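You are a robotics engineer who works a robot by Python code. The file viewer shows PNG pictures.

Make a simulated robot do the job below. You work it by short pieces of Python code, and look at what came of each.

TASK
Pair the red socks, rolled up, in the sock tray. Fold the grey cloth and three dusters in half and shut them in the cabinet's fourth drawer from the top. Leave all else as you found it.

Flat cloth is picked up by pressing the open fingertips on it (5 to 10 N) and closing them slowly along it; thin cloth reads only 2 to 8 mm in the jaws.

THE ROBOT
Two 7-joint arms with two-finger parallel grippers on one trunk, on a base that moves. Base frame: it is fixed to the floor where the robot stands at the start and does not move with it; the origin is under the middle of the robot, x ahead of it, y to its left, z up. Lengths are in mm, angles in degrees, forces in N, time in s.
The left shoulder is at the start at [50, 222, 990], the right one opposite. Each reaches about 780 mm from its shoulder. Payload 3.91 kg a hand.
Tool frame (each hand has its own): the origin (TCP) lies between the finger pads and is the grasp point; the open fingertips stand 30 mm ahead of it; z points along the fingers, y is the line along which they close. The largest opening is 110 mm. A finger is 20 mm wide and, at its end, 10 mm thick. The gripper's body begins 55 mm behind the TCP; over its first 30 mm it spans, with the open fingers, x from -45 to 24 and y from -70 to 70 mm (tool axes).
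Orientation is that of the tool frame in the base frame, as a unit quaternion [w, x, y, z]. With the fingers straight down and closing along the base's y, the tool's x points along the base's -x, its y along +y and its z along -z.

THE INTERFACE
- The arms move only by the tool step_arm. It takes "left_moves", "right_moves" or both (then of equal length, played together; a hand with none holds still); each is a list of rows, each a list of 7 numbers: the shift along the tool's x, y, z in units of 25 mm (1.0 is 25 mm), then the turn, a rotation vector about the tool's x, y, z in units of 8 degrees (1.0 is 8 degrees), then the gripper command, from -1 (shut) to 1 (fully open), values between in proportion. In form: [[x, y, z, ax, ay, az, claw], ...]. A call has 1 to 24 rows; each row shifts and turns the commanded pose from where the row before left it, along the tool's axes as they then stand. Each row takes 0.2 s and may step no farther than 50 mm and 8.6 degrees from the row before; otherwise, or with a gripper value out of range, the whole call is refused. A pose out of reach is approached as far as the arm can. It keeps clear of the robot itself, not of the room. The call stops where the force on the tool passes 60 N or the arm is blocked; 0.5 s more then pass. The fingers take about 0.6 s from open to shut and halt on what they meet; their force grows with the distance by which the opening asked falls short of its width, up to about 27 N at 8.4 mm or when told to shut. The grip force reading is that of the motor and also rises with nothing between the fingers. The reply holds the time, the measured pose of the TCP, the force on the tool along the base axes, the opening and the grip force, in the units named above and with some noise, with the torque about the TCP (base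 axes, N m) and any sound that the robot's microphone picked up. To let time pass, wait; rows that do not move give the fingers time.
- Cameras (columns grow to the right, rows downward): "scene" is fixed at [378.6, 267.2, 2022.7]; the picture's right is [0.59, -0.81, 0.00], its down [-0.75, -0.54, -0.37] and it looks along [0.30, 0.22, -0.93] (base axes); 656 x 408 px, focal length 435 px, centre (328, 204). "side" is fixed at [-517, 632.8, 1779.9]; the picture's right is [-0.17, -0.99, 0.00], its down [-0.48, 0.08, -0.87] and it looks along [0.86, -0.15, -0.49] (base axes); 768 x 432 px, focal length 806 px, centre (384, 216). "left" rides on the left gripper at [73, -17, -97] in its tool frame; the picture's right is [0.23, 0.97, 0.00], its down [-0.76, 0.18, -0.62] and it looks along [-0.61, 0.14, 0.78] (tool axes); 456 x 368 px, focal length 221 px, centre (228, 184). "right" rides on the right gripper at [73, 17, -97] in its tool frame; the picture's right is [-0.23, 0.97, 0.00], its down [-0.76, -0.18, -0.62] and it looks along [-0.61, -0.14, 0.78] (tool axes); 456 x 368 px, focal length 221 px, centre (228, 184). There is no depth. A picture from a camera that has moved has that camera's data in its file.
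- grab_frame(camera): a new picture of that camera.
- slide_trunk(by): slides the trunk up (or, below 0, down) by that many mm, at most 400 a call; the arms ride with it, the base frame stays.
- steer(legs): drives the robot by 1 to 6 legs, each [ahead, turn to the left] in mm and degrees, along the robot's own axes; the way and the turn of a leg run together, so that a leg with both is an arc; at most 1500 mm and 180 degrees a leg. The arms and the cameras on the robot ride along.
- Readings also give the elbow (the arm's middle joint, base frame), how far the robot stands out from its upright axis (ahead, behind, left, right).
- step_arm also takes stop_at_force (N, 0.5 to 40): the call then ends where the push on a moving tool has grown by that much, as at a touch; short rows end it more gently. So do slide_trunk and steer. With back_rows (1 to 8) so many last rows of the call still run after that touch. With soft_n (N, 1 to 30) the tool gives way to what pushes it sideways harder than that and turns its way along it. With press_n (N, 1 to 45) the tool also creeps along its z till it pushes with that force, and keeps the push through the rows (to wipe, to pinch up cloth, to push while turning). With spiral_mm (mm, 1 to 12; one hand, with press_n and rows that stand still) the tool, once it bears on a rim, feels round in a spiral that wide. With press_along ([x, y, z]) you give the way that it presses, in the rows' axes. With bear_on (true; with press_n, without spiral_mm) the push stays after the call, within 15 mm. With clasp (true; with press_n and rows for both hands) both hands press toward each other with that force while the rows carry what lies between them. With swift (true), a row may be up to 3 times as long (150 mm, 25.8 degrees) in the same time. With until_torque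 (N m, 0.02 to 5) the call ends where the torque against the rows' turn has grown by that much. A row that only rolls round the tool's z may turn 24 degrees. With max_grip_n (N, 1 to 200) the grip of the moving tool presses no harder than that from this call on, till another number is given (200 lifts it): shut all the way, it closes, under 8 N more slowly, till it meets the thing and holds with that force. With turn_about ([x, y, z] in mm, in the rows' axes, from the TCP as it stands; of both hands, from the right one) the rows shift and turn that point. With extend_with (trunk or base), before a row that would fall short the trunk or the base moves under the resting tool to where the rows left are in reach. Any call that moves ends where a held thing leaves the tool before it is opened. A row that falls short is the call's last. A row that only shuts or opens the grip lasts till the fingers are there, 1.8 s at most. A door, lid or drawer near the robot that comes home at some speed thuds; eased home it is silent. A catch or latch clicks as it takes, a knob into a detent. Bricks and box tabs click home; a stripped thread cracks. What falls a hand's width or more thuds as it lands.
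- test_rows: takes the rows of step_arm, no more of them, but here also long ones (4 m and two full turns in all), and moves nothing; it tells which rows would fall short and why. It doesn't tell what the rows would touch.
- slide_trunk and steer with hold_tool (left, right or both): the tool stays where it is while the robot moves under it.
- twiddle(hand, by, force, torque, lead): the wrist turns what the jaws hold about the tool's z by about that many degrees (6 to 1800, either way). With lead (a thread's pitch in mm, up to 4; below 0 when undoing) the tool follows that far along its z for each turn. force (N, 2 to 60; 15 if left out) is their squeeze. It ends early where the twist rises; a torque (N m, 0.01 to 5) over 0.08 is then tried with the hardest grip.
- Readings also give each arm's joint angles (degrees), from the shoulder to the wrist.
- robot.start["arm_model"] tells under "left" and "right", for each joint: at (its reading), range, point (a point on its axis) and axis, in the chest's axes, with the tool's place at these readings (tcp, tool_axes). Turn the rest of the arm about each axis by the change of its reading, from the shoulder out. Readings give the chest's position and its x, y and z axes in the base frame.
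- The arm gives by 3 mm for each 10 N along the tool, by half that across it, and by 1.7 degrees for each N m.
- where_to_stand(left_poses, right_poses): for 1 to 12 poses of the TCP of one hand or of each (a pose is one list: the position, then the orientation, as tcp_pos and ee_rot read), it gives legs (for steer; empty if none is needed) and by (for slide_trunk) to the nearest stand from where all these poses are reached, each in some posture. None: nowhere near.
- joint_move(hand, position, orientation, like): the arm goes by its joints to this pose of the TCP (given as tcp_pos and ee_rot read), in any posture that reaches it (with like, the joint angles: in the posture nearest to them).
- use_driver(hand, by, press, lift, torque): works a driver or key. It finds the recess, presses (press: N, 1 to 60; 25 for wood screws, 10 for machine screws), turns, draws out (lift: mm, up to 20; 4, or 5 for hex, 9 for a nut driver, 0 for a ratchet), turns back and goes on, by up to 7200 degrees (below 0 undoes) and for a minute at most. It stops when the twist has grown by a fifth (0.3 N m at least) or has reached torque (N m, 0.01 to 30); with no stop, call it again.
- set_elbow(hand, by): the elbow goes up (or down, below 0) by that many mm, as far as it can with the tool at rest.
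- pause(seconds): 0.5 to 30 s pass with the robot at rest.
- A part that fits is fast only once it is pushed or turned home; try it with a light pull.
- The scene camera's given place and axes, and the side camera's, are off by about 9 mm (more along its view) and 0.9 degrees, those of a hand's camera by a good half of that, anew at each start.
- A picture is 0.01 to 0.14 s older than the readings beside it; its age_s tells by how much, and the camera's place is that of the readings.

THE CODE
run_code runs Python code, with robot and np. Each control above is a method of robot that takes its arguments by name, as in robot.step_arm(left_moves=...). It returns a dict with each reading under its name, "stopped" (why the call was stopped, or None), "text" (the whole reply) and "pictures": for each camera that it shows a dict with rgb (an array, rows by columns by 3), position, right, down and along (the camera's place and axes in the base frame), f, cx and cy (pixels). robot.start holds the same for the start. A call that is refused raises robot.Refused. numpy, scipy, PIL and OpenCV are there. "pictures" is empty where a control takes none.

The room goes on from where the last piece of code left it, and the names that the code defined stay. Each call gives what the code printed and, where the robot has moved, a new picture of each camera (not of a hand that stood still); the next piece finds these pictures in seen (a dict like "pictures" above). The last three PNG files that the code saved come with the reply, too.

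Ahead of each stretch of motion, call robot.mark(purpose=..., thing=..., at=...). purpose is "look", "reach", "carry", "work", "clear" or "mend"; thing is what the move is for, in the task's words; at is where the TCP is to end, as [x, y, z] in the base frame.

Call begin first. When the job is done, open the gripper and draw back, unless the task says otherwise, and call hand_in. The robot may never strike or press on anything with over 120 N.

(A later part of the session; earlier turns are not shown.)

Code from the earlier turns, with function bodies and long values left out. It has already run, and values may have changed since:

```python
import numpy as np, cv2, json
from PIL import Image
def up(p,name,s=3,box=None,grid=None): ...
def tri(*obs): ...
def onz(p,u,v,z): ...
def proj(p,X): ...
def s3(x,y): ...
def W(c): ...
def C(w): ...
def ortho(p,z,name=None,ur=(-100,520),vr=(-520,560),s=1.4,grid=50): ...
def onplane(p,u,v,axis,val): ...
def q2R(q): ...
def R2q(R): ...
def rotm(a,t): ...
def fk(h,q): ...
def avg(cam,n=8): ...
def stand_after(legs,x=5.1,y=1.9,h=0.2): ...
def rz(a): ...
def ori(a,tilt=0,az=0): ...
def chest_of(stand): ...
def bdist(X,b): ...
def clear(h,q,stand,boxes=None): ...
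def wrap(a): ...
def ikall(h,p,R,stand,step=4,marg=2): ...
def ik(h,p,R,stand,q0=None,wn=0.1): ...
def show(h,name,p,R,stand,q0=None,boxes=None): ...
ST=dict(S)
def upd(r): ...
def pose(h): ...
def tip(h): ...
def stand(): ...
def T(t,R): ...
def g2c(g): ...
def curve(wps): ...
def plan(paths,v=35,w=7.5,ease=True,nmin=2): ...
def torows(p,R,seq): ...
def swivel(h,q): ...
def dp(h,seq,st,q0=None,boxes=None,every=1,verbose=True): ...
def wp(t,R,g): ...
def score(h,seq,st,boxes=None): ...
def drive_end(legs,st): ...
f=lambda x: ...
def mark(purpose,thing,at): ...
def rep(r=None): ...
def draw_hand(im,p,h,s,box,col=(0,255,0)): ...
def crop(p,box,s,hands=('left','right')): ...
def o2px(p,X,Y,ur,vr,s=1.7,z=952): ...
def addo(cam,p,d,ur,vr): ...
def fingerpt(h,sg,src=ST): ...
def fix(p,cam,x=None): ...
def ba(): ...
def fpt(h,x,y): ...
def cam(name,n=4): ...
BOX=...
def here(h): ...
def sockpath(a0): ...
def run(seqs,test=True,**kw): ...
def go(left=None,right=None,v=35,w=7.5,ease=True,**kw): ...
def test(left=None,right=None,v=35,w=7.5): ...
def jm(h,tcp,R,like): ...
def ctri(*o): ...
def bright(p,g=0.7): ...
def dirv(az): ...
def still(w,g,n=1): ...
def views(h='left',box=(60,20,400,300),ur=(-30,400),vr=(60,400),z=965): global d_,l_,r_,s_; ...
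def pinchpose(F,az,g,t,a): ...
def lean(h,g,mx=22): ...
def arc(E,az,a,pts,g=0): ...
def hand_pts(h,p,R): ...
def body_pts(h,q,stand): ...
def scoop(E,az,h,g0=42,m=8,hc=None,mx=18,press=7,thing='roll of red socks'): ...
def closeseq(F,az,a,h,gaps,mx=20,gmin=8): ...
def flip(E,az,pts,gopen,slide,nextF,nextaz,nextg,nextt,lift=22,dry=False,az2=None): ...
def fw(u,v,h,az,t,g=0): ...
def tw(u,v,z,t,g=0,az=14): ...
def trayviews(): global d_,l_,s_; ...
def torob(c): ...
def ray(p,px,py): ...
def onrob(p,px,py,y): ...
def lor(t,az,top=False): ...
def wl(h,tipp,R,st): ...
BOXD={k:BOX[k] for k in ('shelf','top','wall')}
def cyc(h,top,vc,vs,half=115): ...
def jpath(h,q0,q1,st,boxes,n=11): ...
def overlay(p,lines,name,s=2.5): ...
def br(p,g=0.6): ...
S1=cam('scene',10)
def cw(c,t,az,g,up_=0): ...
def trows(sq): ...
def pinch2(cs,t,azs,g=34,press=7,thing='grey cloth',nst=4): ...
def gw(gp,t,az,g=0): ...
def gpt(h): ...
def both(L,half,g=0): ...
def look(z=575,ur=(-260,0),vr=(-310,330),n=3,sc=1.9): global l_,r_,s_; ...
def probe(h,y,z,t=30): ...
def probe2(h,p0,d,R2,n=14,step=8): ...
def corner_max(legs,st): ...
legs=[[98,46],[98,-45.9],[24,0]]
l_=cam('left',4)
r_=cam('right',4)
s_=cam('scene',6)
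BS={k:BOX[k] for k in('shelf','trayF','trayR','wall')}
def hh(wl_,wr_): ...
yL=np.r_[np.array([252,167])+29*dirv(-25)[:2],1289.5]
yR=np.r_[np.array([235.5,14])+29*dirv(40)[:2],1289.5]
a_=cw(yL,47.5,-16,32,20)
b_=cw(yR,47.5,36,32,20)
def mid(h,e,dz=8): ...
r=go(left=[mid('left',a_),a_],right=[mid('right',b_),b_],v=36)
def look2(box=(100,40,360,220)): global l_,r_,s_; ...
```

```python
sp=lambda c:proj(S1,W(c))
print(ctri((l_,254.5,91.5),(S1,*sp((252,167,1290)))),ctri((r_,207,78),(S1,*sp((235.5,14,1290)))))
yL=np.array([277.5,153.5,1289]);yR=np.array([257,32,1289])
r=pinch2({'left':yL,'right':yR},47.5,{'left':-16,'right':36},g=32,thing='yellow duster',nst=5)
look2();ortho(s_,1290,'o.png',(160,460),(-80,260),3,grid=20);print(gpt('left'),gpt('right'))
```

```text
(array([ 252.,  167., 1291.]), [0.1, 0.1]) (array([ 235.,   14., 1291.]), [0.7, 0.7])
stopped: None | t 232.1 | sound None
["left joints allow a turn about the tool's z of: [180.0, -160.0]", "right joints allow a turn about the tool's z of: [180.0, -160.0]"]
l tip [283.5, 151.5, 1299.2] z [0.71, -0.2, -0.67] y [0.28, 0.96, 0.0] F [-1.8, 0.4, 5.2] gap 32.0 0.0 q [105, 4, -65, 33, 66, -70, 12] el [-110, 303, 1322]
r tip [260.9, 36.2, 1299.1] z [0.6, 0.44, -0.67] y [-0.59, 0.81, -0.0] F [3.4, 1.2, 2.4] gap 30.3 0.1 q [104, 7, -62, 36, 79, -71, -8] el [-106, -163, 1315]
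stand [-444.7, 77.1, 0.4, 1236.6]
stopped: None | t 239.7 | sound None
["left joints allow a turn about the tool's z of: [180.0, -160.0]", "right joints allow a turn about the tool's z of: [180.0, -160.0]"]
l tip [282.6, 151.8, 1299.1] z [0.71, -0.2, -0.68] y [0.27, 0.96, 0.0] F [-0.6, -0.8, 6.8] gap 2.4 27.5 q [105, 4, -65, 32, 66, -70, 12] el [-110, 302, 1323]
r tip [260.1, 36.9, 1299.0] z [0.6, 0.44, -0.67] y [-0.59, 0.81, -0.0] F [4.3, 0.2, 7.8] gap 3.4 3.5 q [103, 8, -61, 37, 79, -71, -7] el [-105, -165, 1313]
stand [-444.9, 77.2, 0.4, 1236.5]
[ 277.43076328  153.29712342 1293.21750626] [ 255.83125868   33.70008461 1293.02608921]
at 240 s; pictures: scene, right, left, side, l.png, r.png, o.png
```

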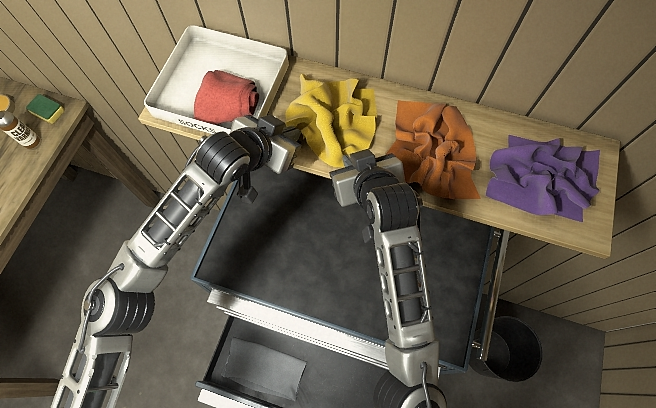

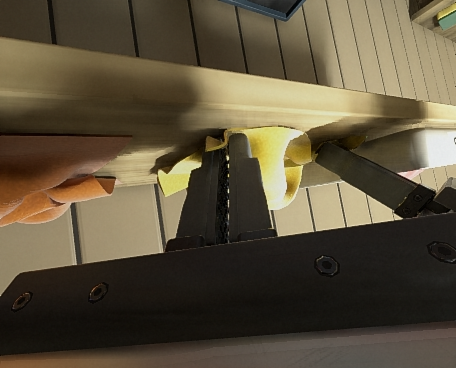

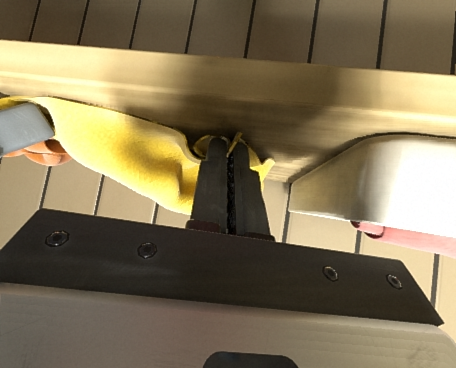

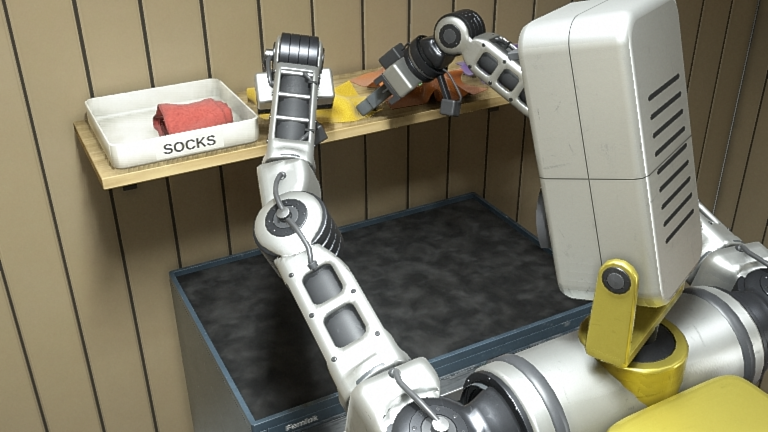

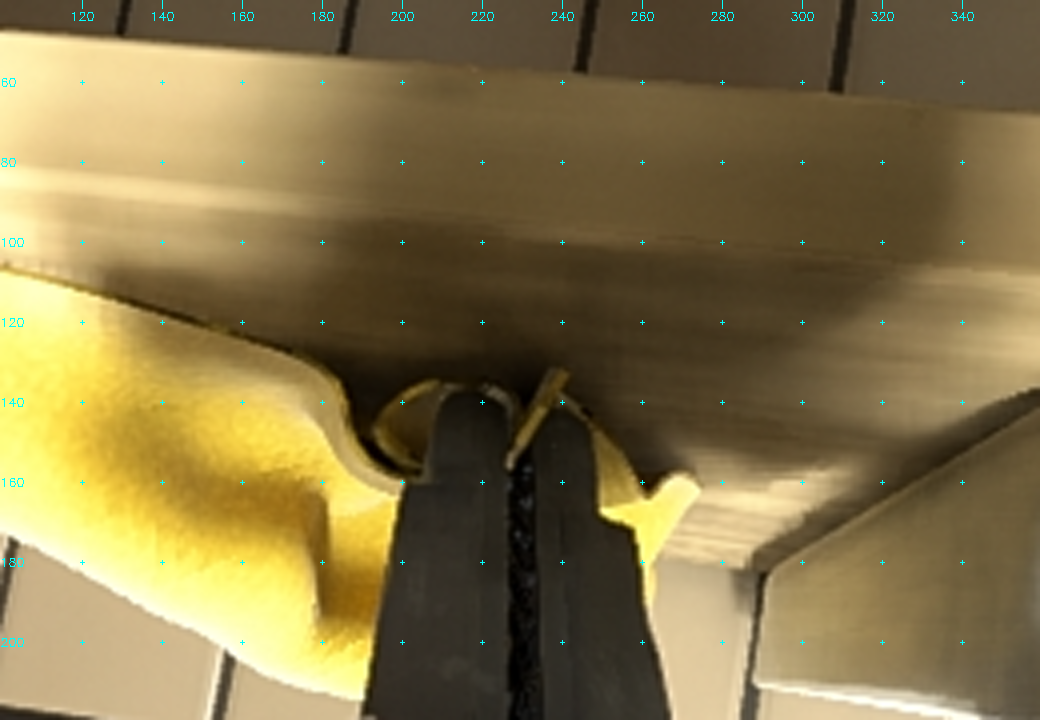

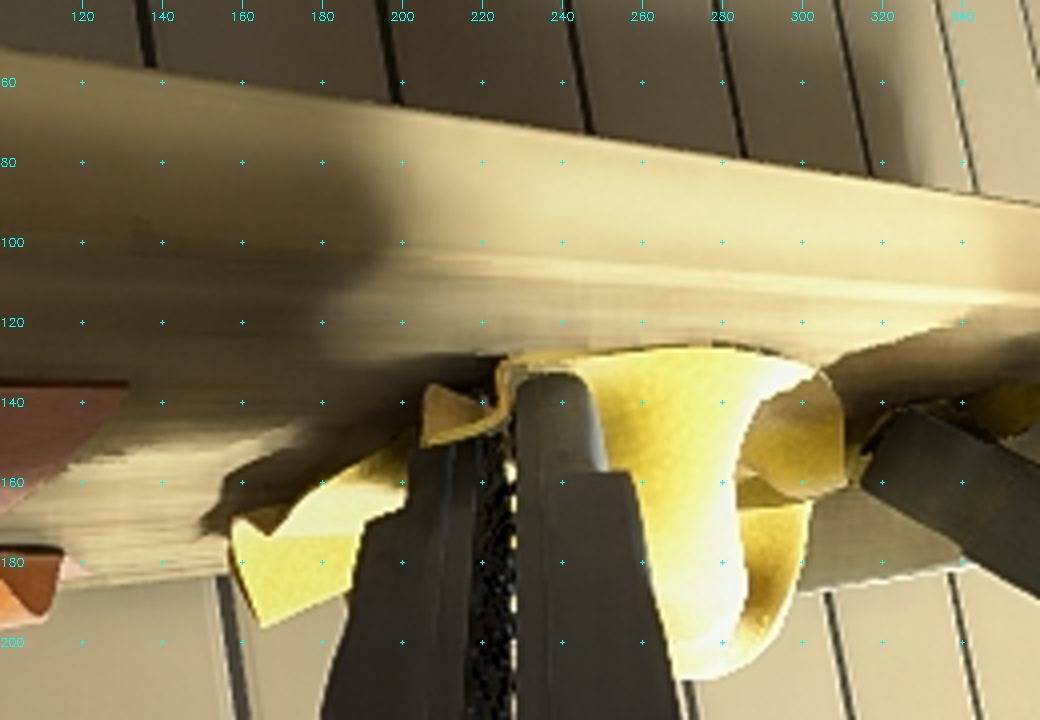

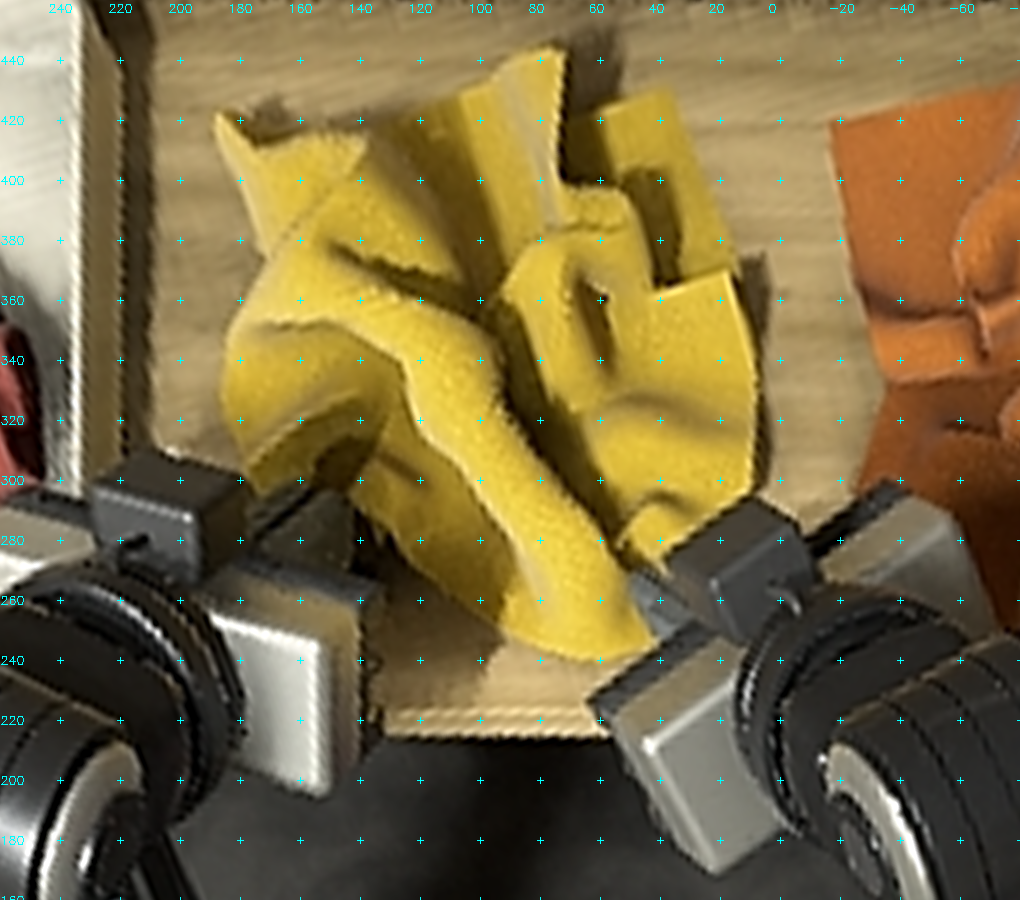

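```python
mark('carry','yellow duster',(-190,155,820))
r=run({h:still(here(h),0,1) for h in('left','right')})
L=[gw((268,156,1325),49,-18),gw((205,176,1400),55,-24),gw((130,190,1440),58,-28),gw((50,200,1420),57,-30)]
R_=[gw((252,34,1325),49,36),gw((200,25,1400),55,34),gw((130,22,1440),58,32),gw((50,26,1420),57,30)]
r=go(left=L,right=R_,v=26)
look2((0,0,456,220));up(l_,'l.png',3,box=(0,0,456,220),grid=20);up(r_,'r.png',3,box=(0,0,456,220),grid=20);d_=cam('side',3);up(d_,'d.png',3,box=(240,20,560,330),grid=20)
```

```text
stopped: None | t 240.0 | sound None
["left joints allow a turn about the tool's z of: [180.0, -160.0]", "right joints allow a turn about the tool's z of: [180.0, -160.0]"]
l tip [282.6, 151.8, 1299.1] z [0.71, -0.2, -0.68] y [0.27, 0.96, 0.0] F [-0.5, -0.9, 6.9] gap 2.4 27.0 q [105, 4, -65, 32, 66, -70, 12] el [-110, 302, 1323]
r tip [260.1, 36.8, 1299.0] z [0.6, 0.44, -0.67] y [-0.59, 0.81, -0.0] F [4.3, 0.2, 7.8] gap 3.4 3.4 q [103, 8, -61, 37, 79, -71, -7] el [-105, -165, 1313]
stand [-444.9, 77.1, 0.4, 1236.6]
stopped: None | t 243.2 | sound None
["left joints allow a turn about the tool's z of: [200.0, -140.0]", "right joints allow a turn about the tool's z of: [150.0, -210.0]"]
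l tip [55.4, 198.1, 1425.2] z [0.72, -0.42, -0.55] y [0.5, 0.87, -0.01] F [-0.3, 0.7, 2.5] gap 2.0 26.6 q [109, 37, -50, 95, 82, -90, 29] el [-168, 469, 1327]
r tip [56.8, 28.7, 1424.3] z [0.72, 0.42, -0.55] y [-0.5, 0.87, 0.0] F [2.8, 1.1, 0.2] gap 2.0 27.2 q [113, 29, -56, 93, 79, -88, 37] el [-149, -272, 1352]
stand [-444.0, 77.2, 0.4, 1236.0]
at 247 s; pictures: scene, right, left, side, l.png, r.png, d.png
```

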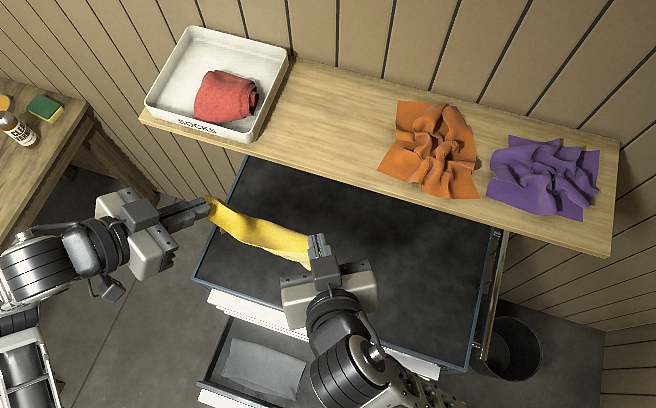

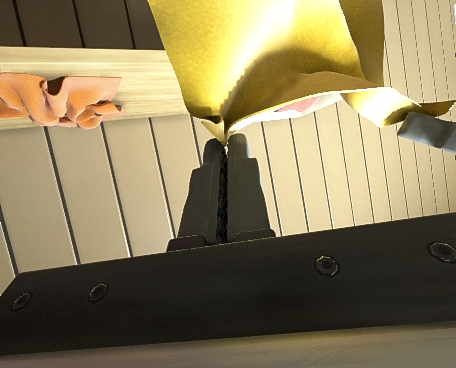

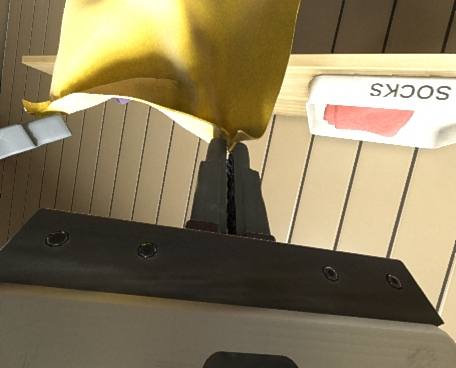

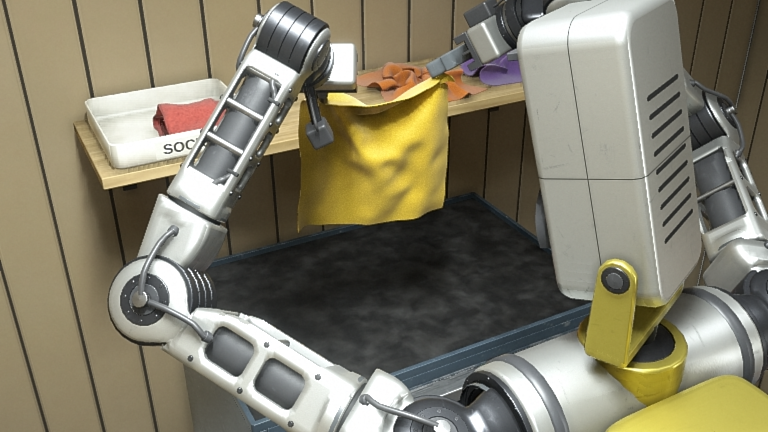

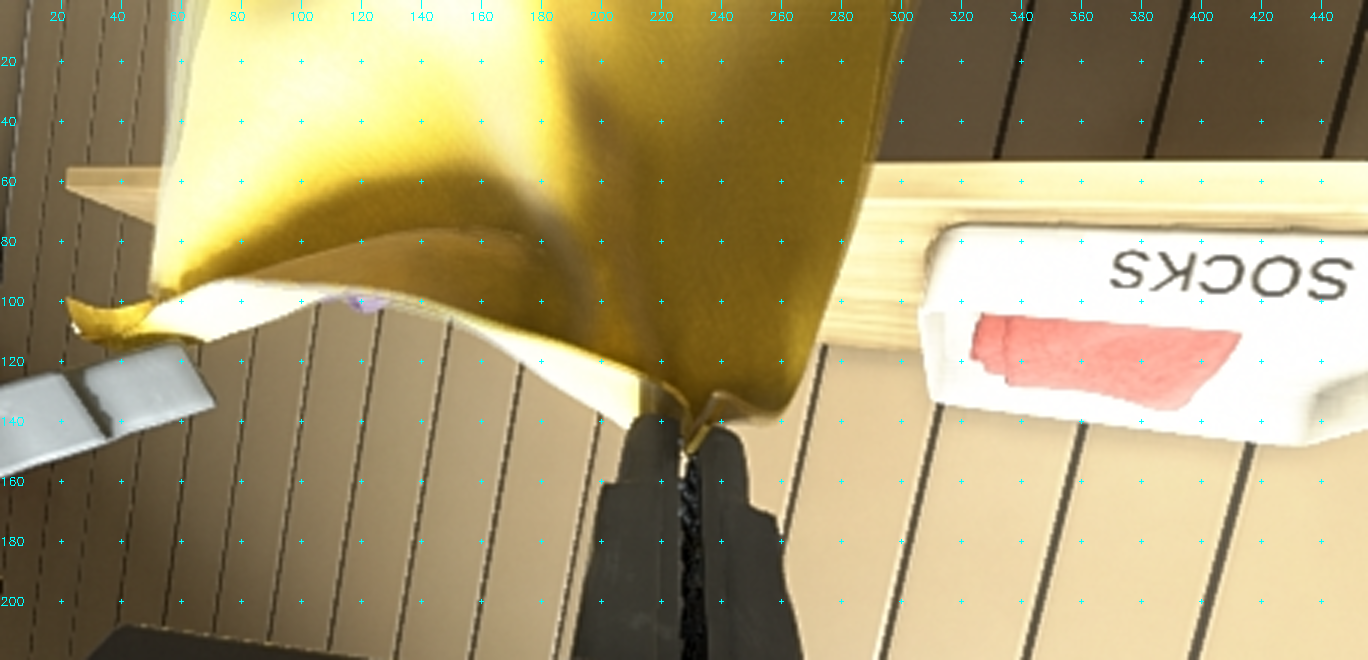

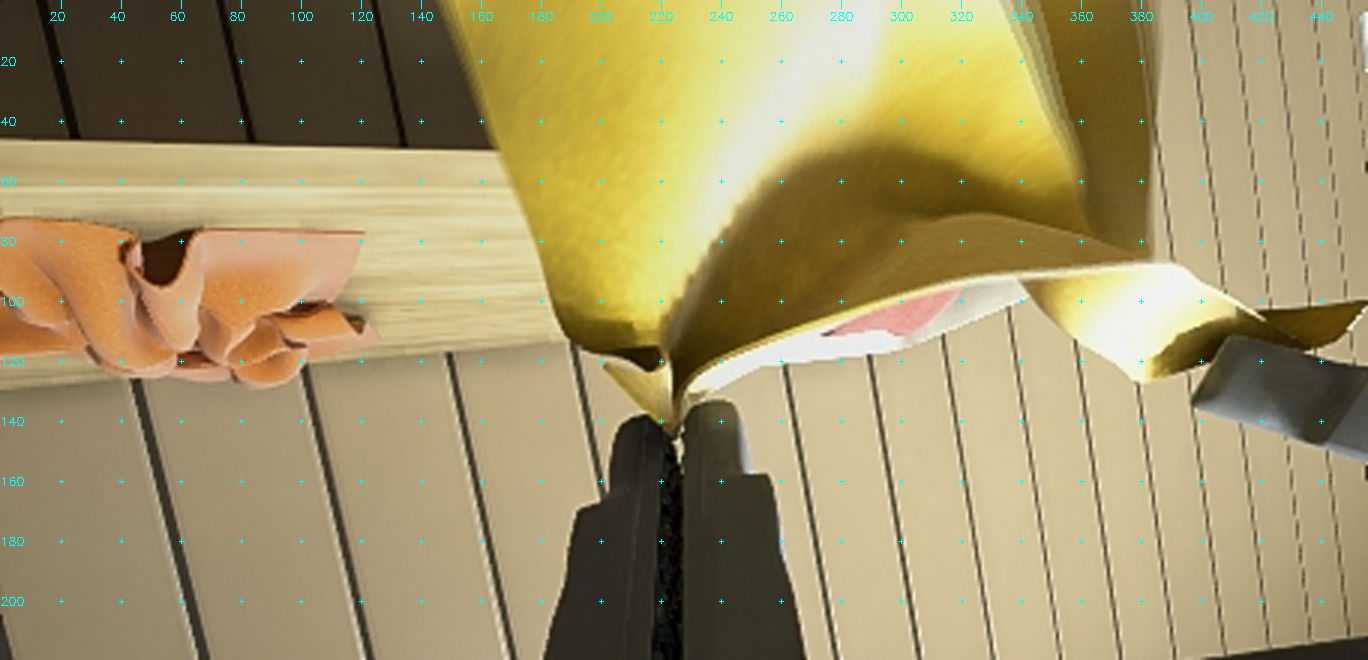

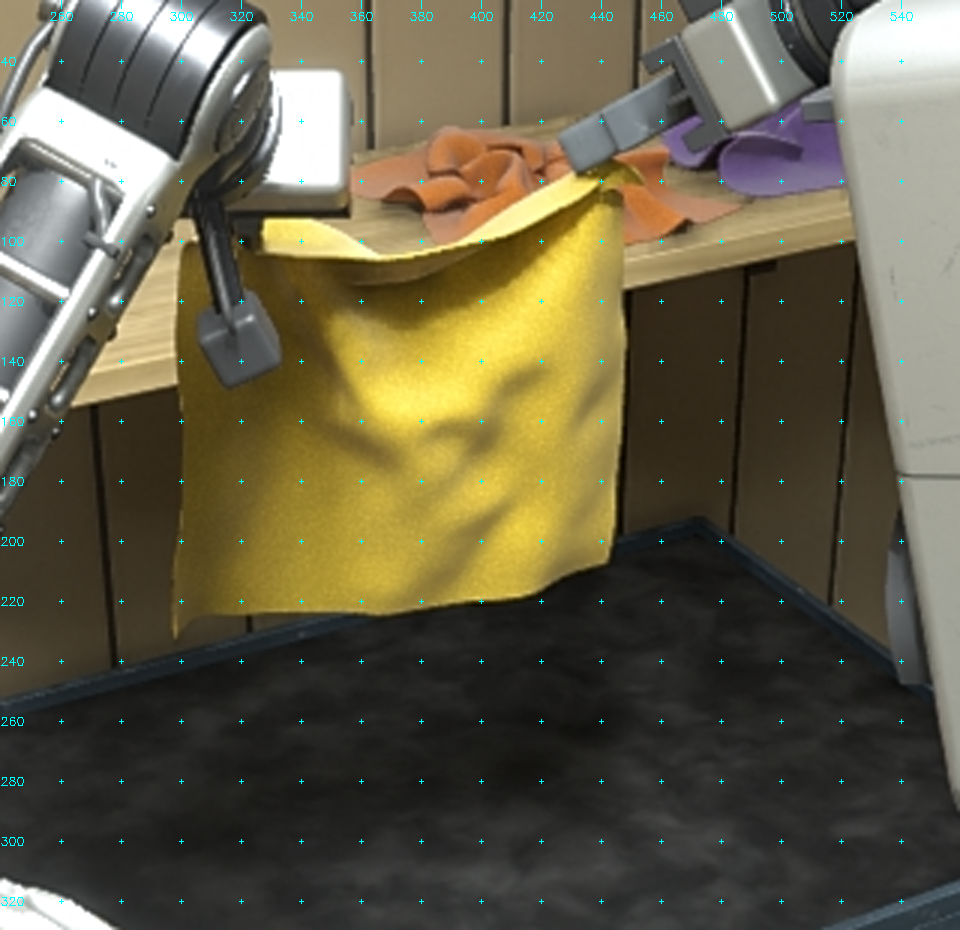

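```python
print(gpt('left').round(),gpt('right').round())
for u in (40,55,70): print(u,[onplane(d_,*x,0,u).round().tolist() for x in [(298,232),(370,224),(443,207),(299,130),(448,130),(370,106)]])
print(ctri((l_,100,93),(r_,292,97)))
r=robot.steer(legs=[[-88,0]]);rep(r)
d_=cam('side',1);up(d_,'d.png',3,box=(240,20,560,330),grid=20)
```

```text
[  52.  200. 1418.] [  53.   26. 1418.]
40 [[40.0, 245.0, 1238.0], [40.0, 137.0, 1220.0], [40.0, 16.0, 1216.0], [40.0, 235.0, 1384.0], [40.0, 12.0, 1338.0], [40.0, 134.0, 1397.0]]
55 [[55.0, 240.0, 1228.0], [55.0, 129.0, 1211.0], [55.0, 6.0, 1207.0], [55.0, 229.0, 1377.0], [55.0, 2.0, 1331.0], [55.0, 126.0, 1390.0]]
70 [[70.0, 234.0, 1219.0], [70.0, 122.0, 1201.0], [70.0, -3.0, 1197.0], [70.0, 223.0, 1370.0], [70.0, -8.0, 1323.0], [70.0, 118.0, 1384.0]]
(array([  51.,   77., 1396.]), [1.0, 1.0])
stopped: None | t 248.2 | sound None
l tip [-32.0, 197.6, 1425.0] z [0.72, -0.42, -0.55] y [0.5, 0.87, -0.01] F [0.6, -0.5, 3.1] gap 2.0 27.3 q [109, 37, -50, 95, 82, -90, 29] el [-256, 468, 1327]
r tip [-30.6, 28.3, 1424.1] z [0.72, 0.42, -0.55] y [-0.5, 0.87, 0.0] F [1.8, 0.7, -0.1] gap 2.0 26.6 q [113, 29, -57, 93, 79, -88, 37] el [-237, -272, 1352]
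stand [-531.7, 76.6, 0.4, 1236.0]
at 249 s; pictures: scene, right, left, side, d.png
```

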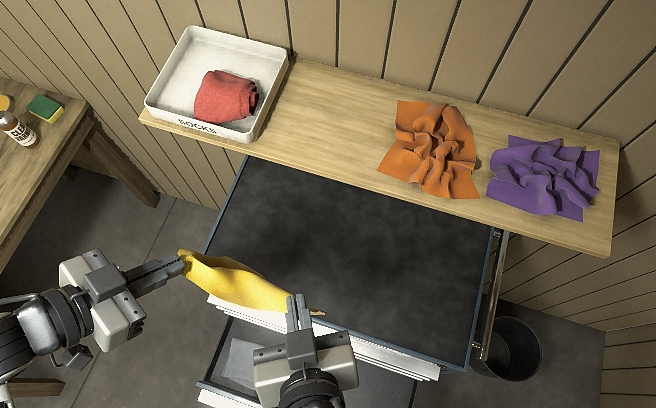

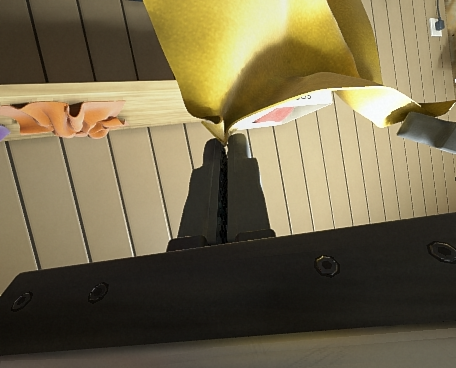

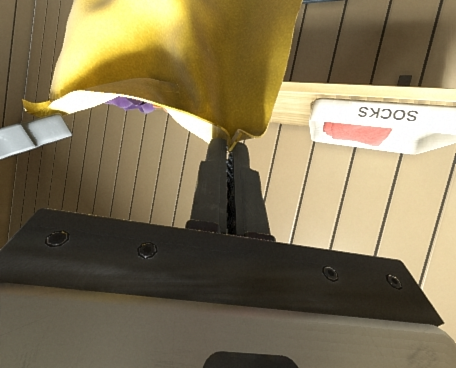

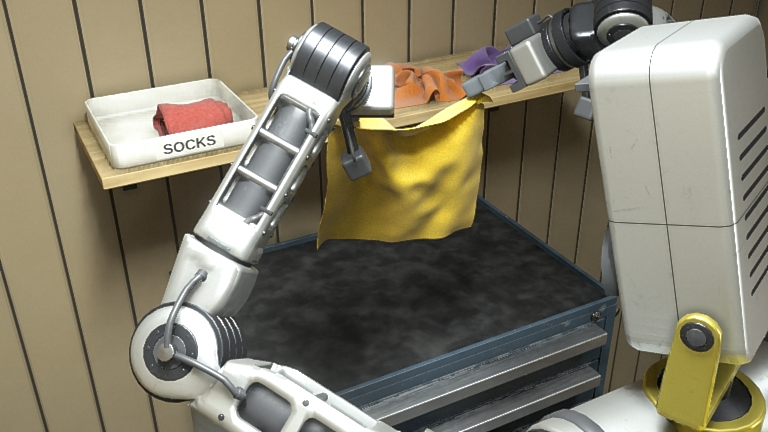

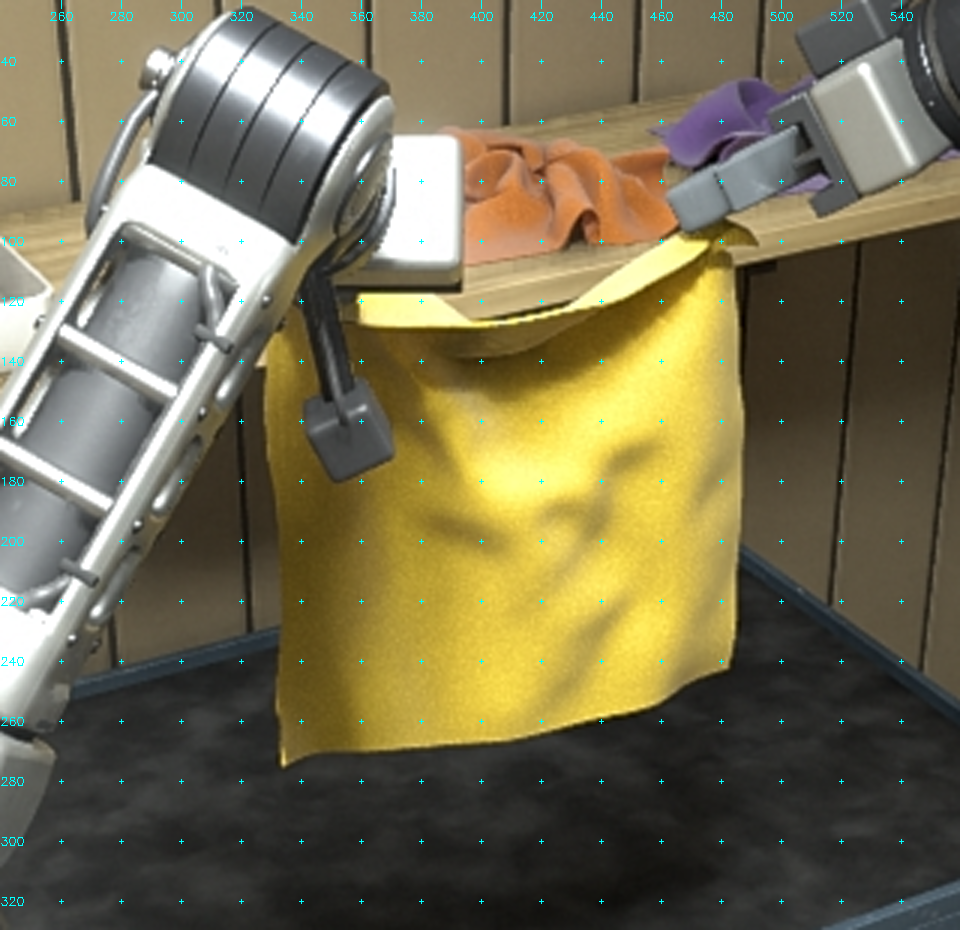

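```python
def carrydown(vc0,vc,half,zend,u_end=-190):
    return both([(-85,vc0*.7+vc*.3,1300,44,30),(-125,vc0*.3+vc*.7,1130,28,30),(-165,vc,950,22,30),(u_end,vc,zend,22,30)],half)
P_=carrydown(113,158,91.5,815)
sq=plan({h:[here(h)]+P_[h] for h in P_},v=34)
F_=both([(-172,158,782,25,30),(-74,158,682,38,28),(-140,158,630,20,30),(-168,158,590,7,33)],91.5)
sf=plan({h:[P_[h][-1]]+F_[h] for h in P_},v=30)
for h in sq: dp(h,sq[h]+sf[h],stand(),np.array(ST[h+'_joint angles']),BOXD,every=5)
trows({h:sq[h]+sf[h] for h in sq})
```

```text
0 [-62, 213, 1424] [106, 38, -49, 98, 82, -92, 31] sw 60 {}
5 [-111, 231, 1271] [91, 49, -50, 120, 86, -96, 38] sw 66 {}
10 [-141, 243, 1114] [62, 52, -47, 132, 73, -97, 38] sw 66 {}
15 [-173, 251, 956] [29, 53, -47, 133, 47, -84, 32] sw 65 {}
20 [-186, 252, 830] [13, 50, -52, 120, 29, -65, 28] sw 64 {}
25 [-91, 255, 728] [19, 38, -59, 85, 24, -31, 24] sw 67 {'handles': 25}
30 [-161, 248, 630] [21, 26, -63, 66, 34, -49, 10] sw 60 {'dfront': 27, 'dL': 40}
31 [-164, 247, 621] [22, 23, -64, 62, 35, -50, 8] sw 59 {'dfront': 19, 'dL': 33}
max joint step 8.0 min clear {'shelf': (302, 6), 'top': (50, 26), 'wall': (513, 0), 'handles': (22, 26), 'blue': (711, 31), 'dfront': (19, 31), 'dL': (33, 31), 'dR': (455, 31), 'dfloor': (100, 31)}
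0 [-61, 17, 1423] [112, 29, -57, 96, 79, -89, 39] sw 72 {}
5 [-111, 35, 1272] [100, 31, -62, 115, 81, -95, 53] sw 78 {}
10 [-141, 55, 1114] [78, 26, -68, 123, 67, -98, 59] sw 72 {}
15 [-173, 65, 956] [54, 25, -77, 122, 41, -92, 57] sw 63 {}
20 [-186, 64, 830] [36, 26, -80, 110, 22, -76, 52] sw 55 {}
25 [-91, 61, 728] [31, 19, -78, 77, 7, -42, 51] sw 57 {'handles': 21}
30 [-161, 68, 630] [29, 4, -77, 51, 29, -51, 27] sw 49 {'dfront': 27}
31 [-164, 69, 621] [30, 0, -77, 45, 32, -51, 23] sw 48 {'dfront': 19}
max joint step 10.0 min clear {'shelf': (302, 6), 'top': (50, 26), 'wall': (512, 0), 'handles': (18, 26), 'blue': (287, 21), 'dfront': (19, 31), 'dL': (167, 31), 'dR': (275, 27), 'dfloor': (100, 31)}
32 rows: every row is in reach
at 252 s; pictures: scene, side
```

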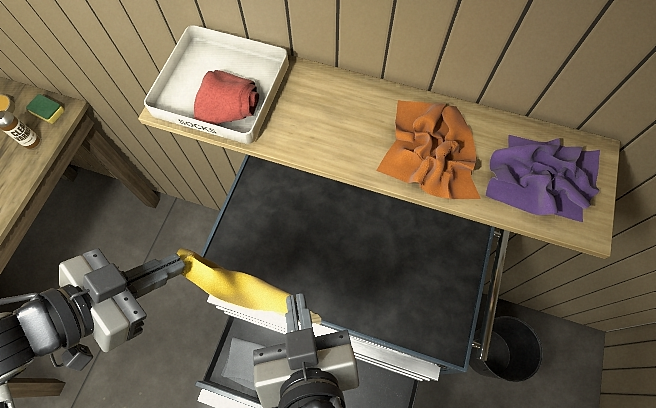

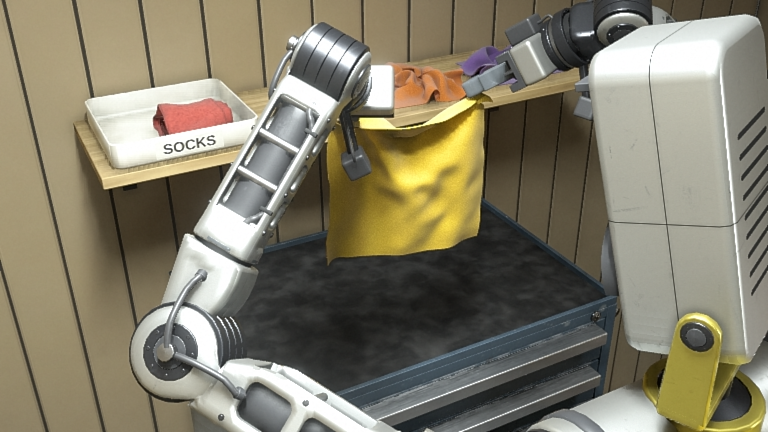

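```python
r=run(sq)
look(z=580,n=1);print(gpt('left').round(),gpt('right').round())
```

```text
stopped: None | t 256.8 | sound None
["left joints allow a turn about the tool's z of: [260.0, -200.0]", "right joints allow a turn about the tool's z of: [160.0, -290.0]"]
l tip [-184.5, 245.3, 818.0] z [0.33, -0.19, -0.93] y [0.5, 0.87, -0.0] F [0.4, -0.6, 2.2] gap 2.0 27.2 q [43, 58, -85, 124, 32, -59, 46] el [-365, 541, 1107]
r tip [-183.6, 71.1, 819.0] z [0.33, 0.19, -0.93] y [-0.5, 0.87, 0.0] F [1.9, 1.4, 0.6] gap 2.0 26.9 q [59, 25, -103, 113, 32, -71, 72] el [-244, -251, 1089]
stand [-532.5, 76.7, 0.4, 1235.3]
[-191.  249.  815.] [-190.   67.  816.]
at 257 s; pictures: scene, right, left, side, o.png, l.png, r.png
```

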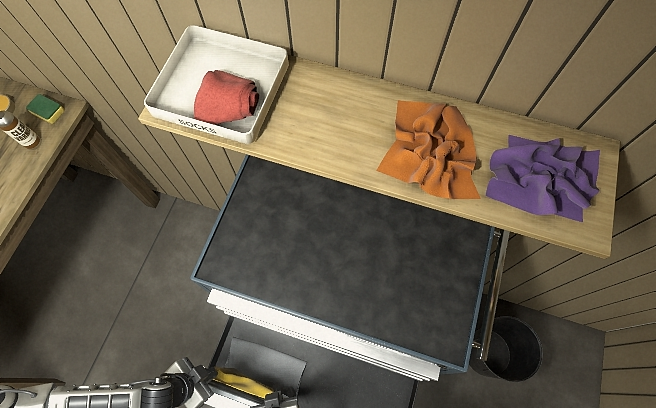

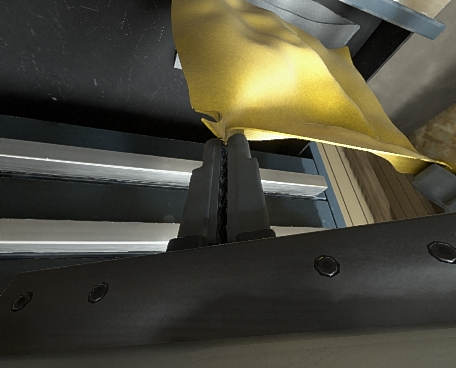

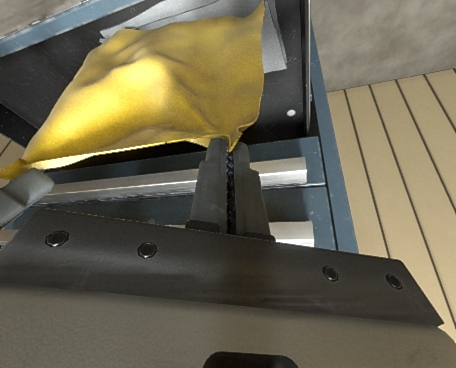

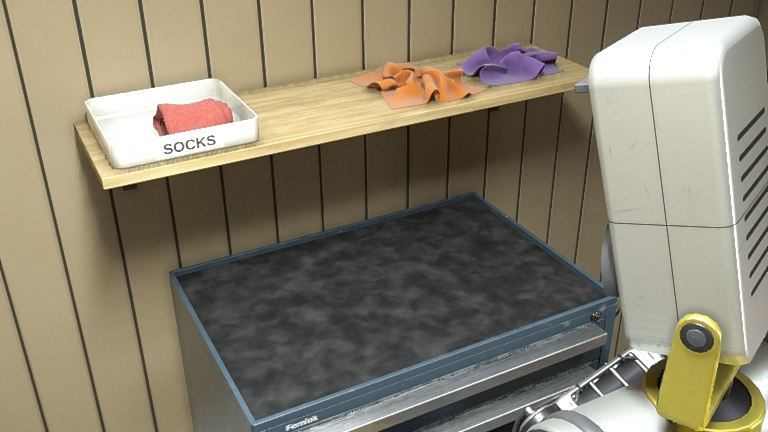

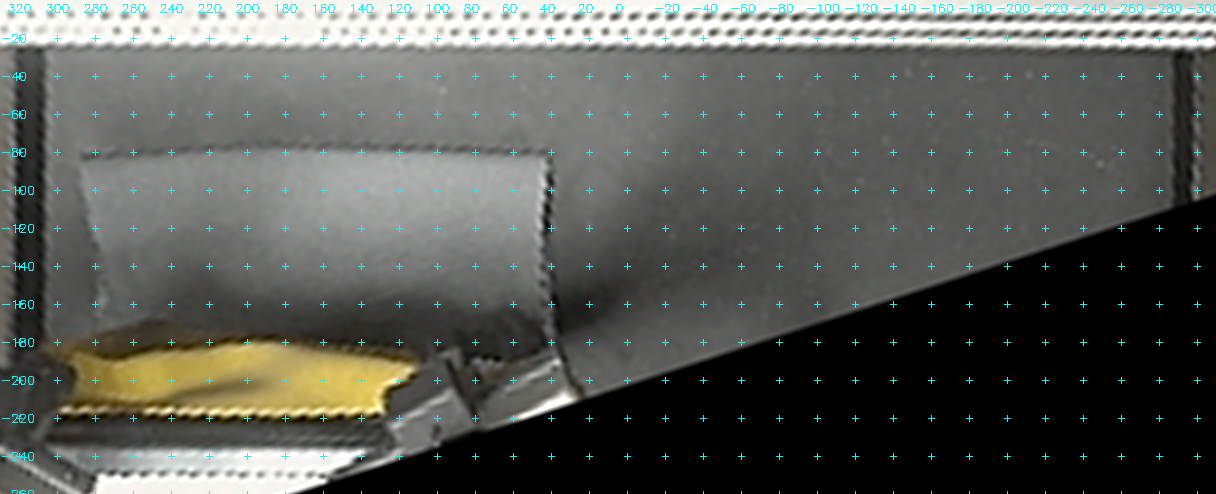

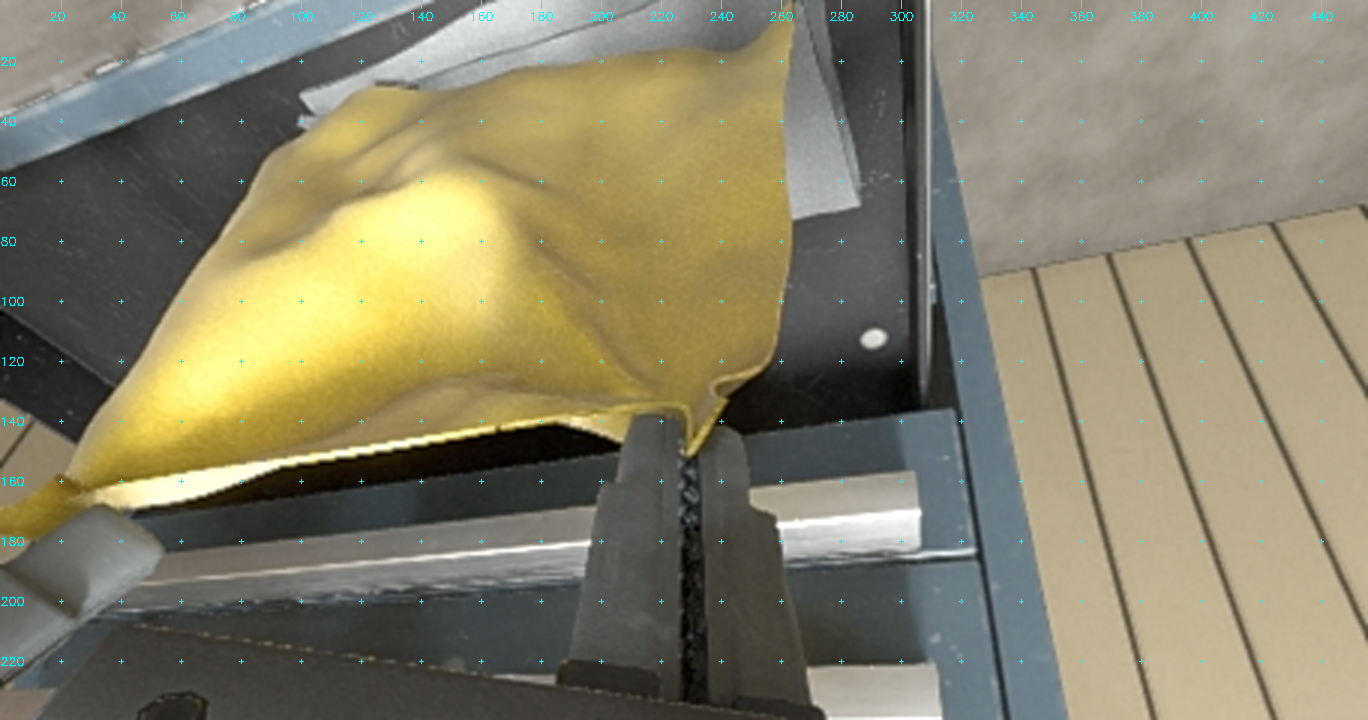

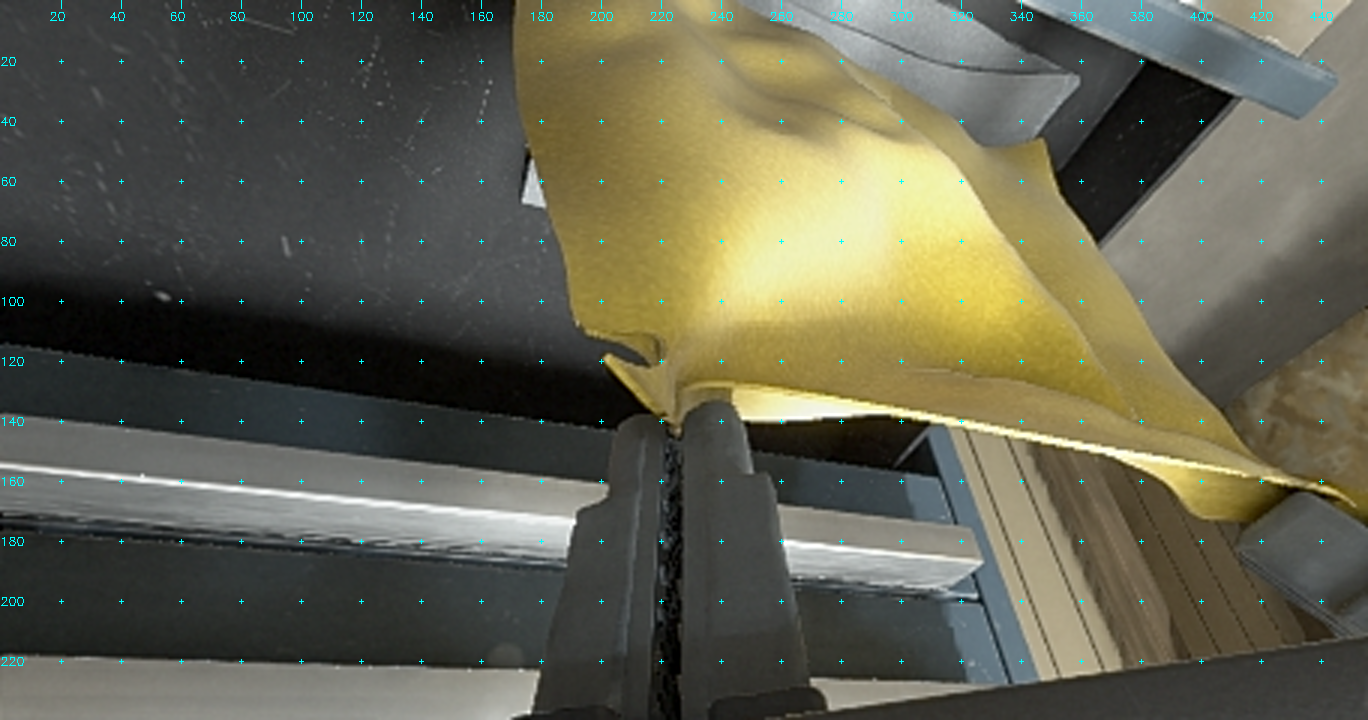

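```python
import time
r=robot.pause(seconds=3)
def strip(name='l.png',n=6,h='left',box=(60,0,330,110),dt=0.12):
    ims=[]
    for i in range(n):
        p=robot.grab_frame(camera=h)['pictures'][h];ims.append(np.array(p['rgb'])[box[1]:box[3],box[0]:box[2]]);time.sleep(dt)
    im=np.vstack([np.hstack(ims[i:i+2]) for i in range(0,n,2)])
    Image.fromarray(im.astype(np.uint8)).resize((im.shape[1]*2,im.shape[0]*2),Image.BICUBIC).save(name)
strip('a.png')
l_=cam('left',2);r_=cam('right',2);up(br(l_,.8),'l.png',3,box=(0,0,456,200),grid=20);up(br(r_,.8),'r.png',3,box=(0,0,456,200),grid=20)
```

```text
at 260 s; pictures: scene, side, a.png, l.png, r.png
```

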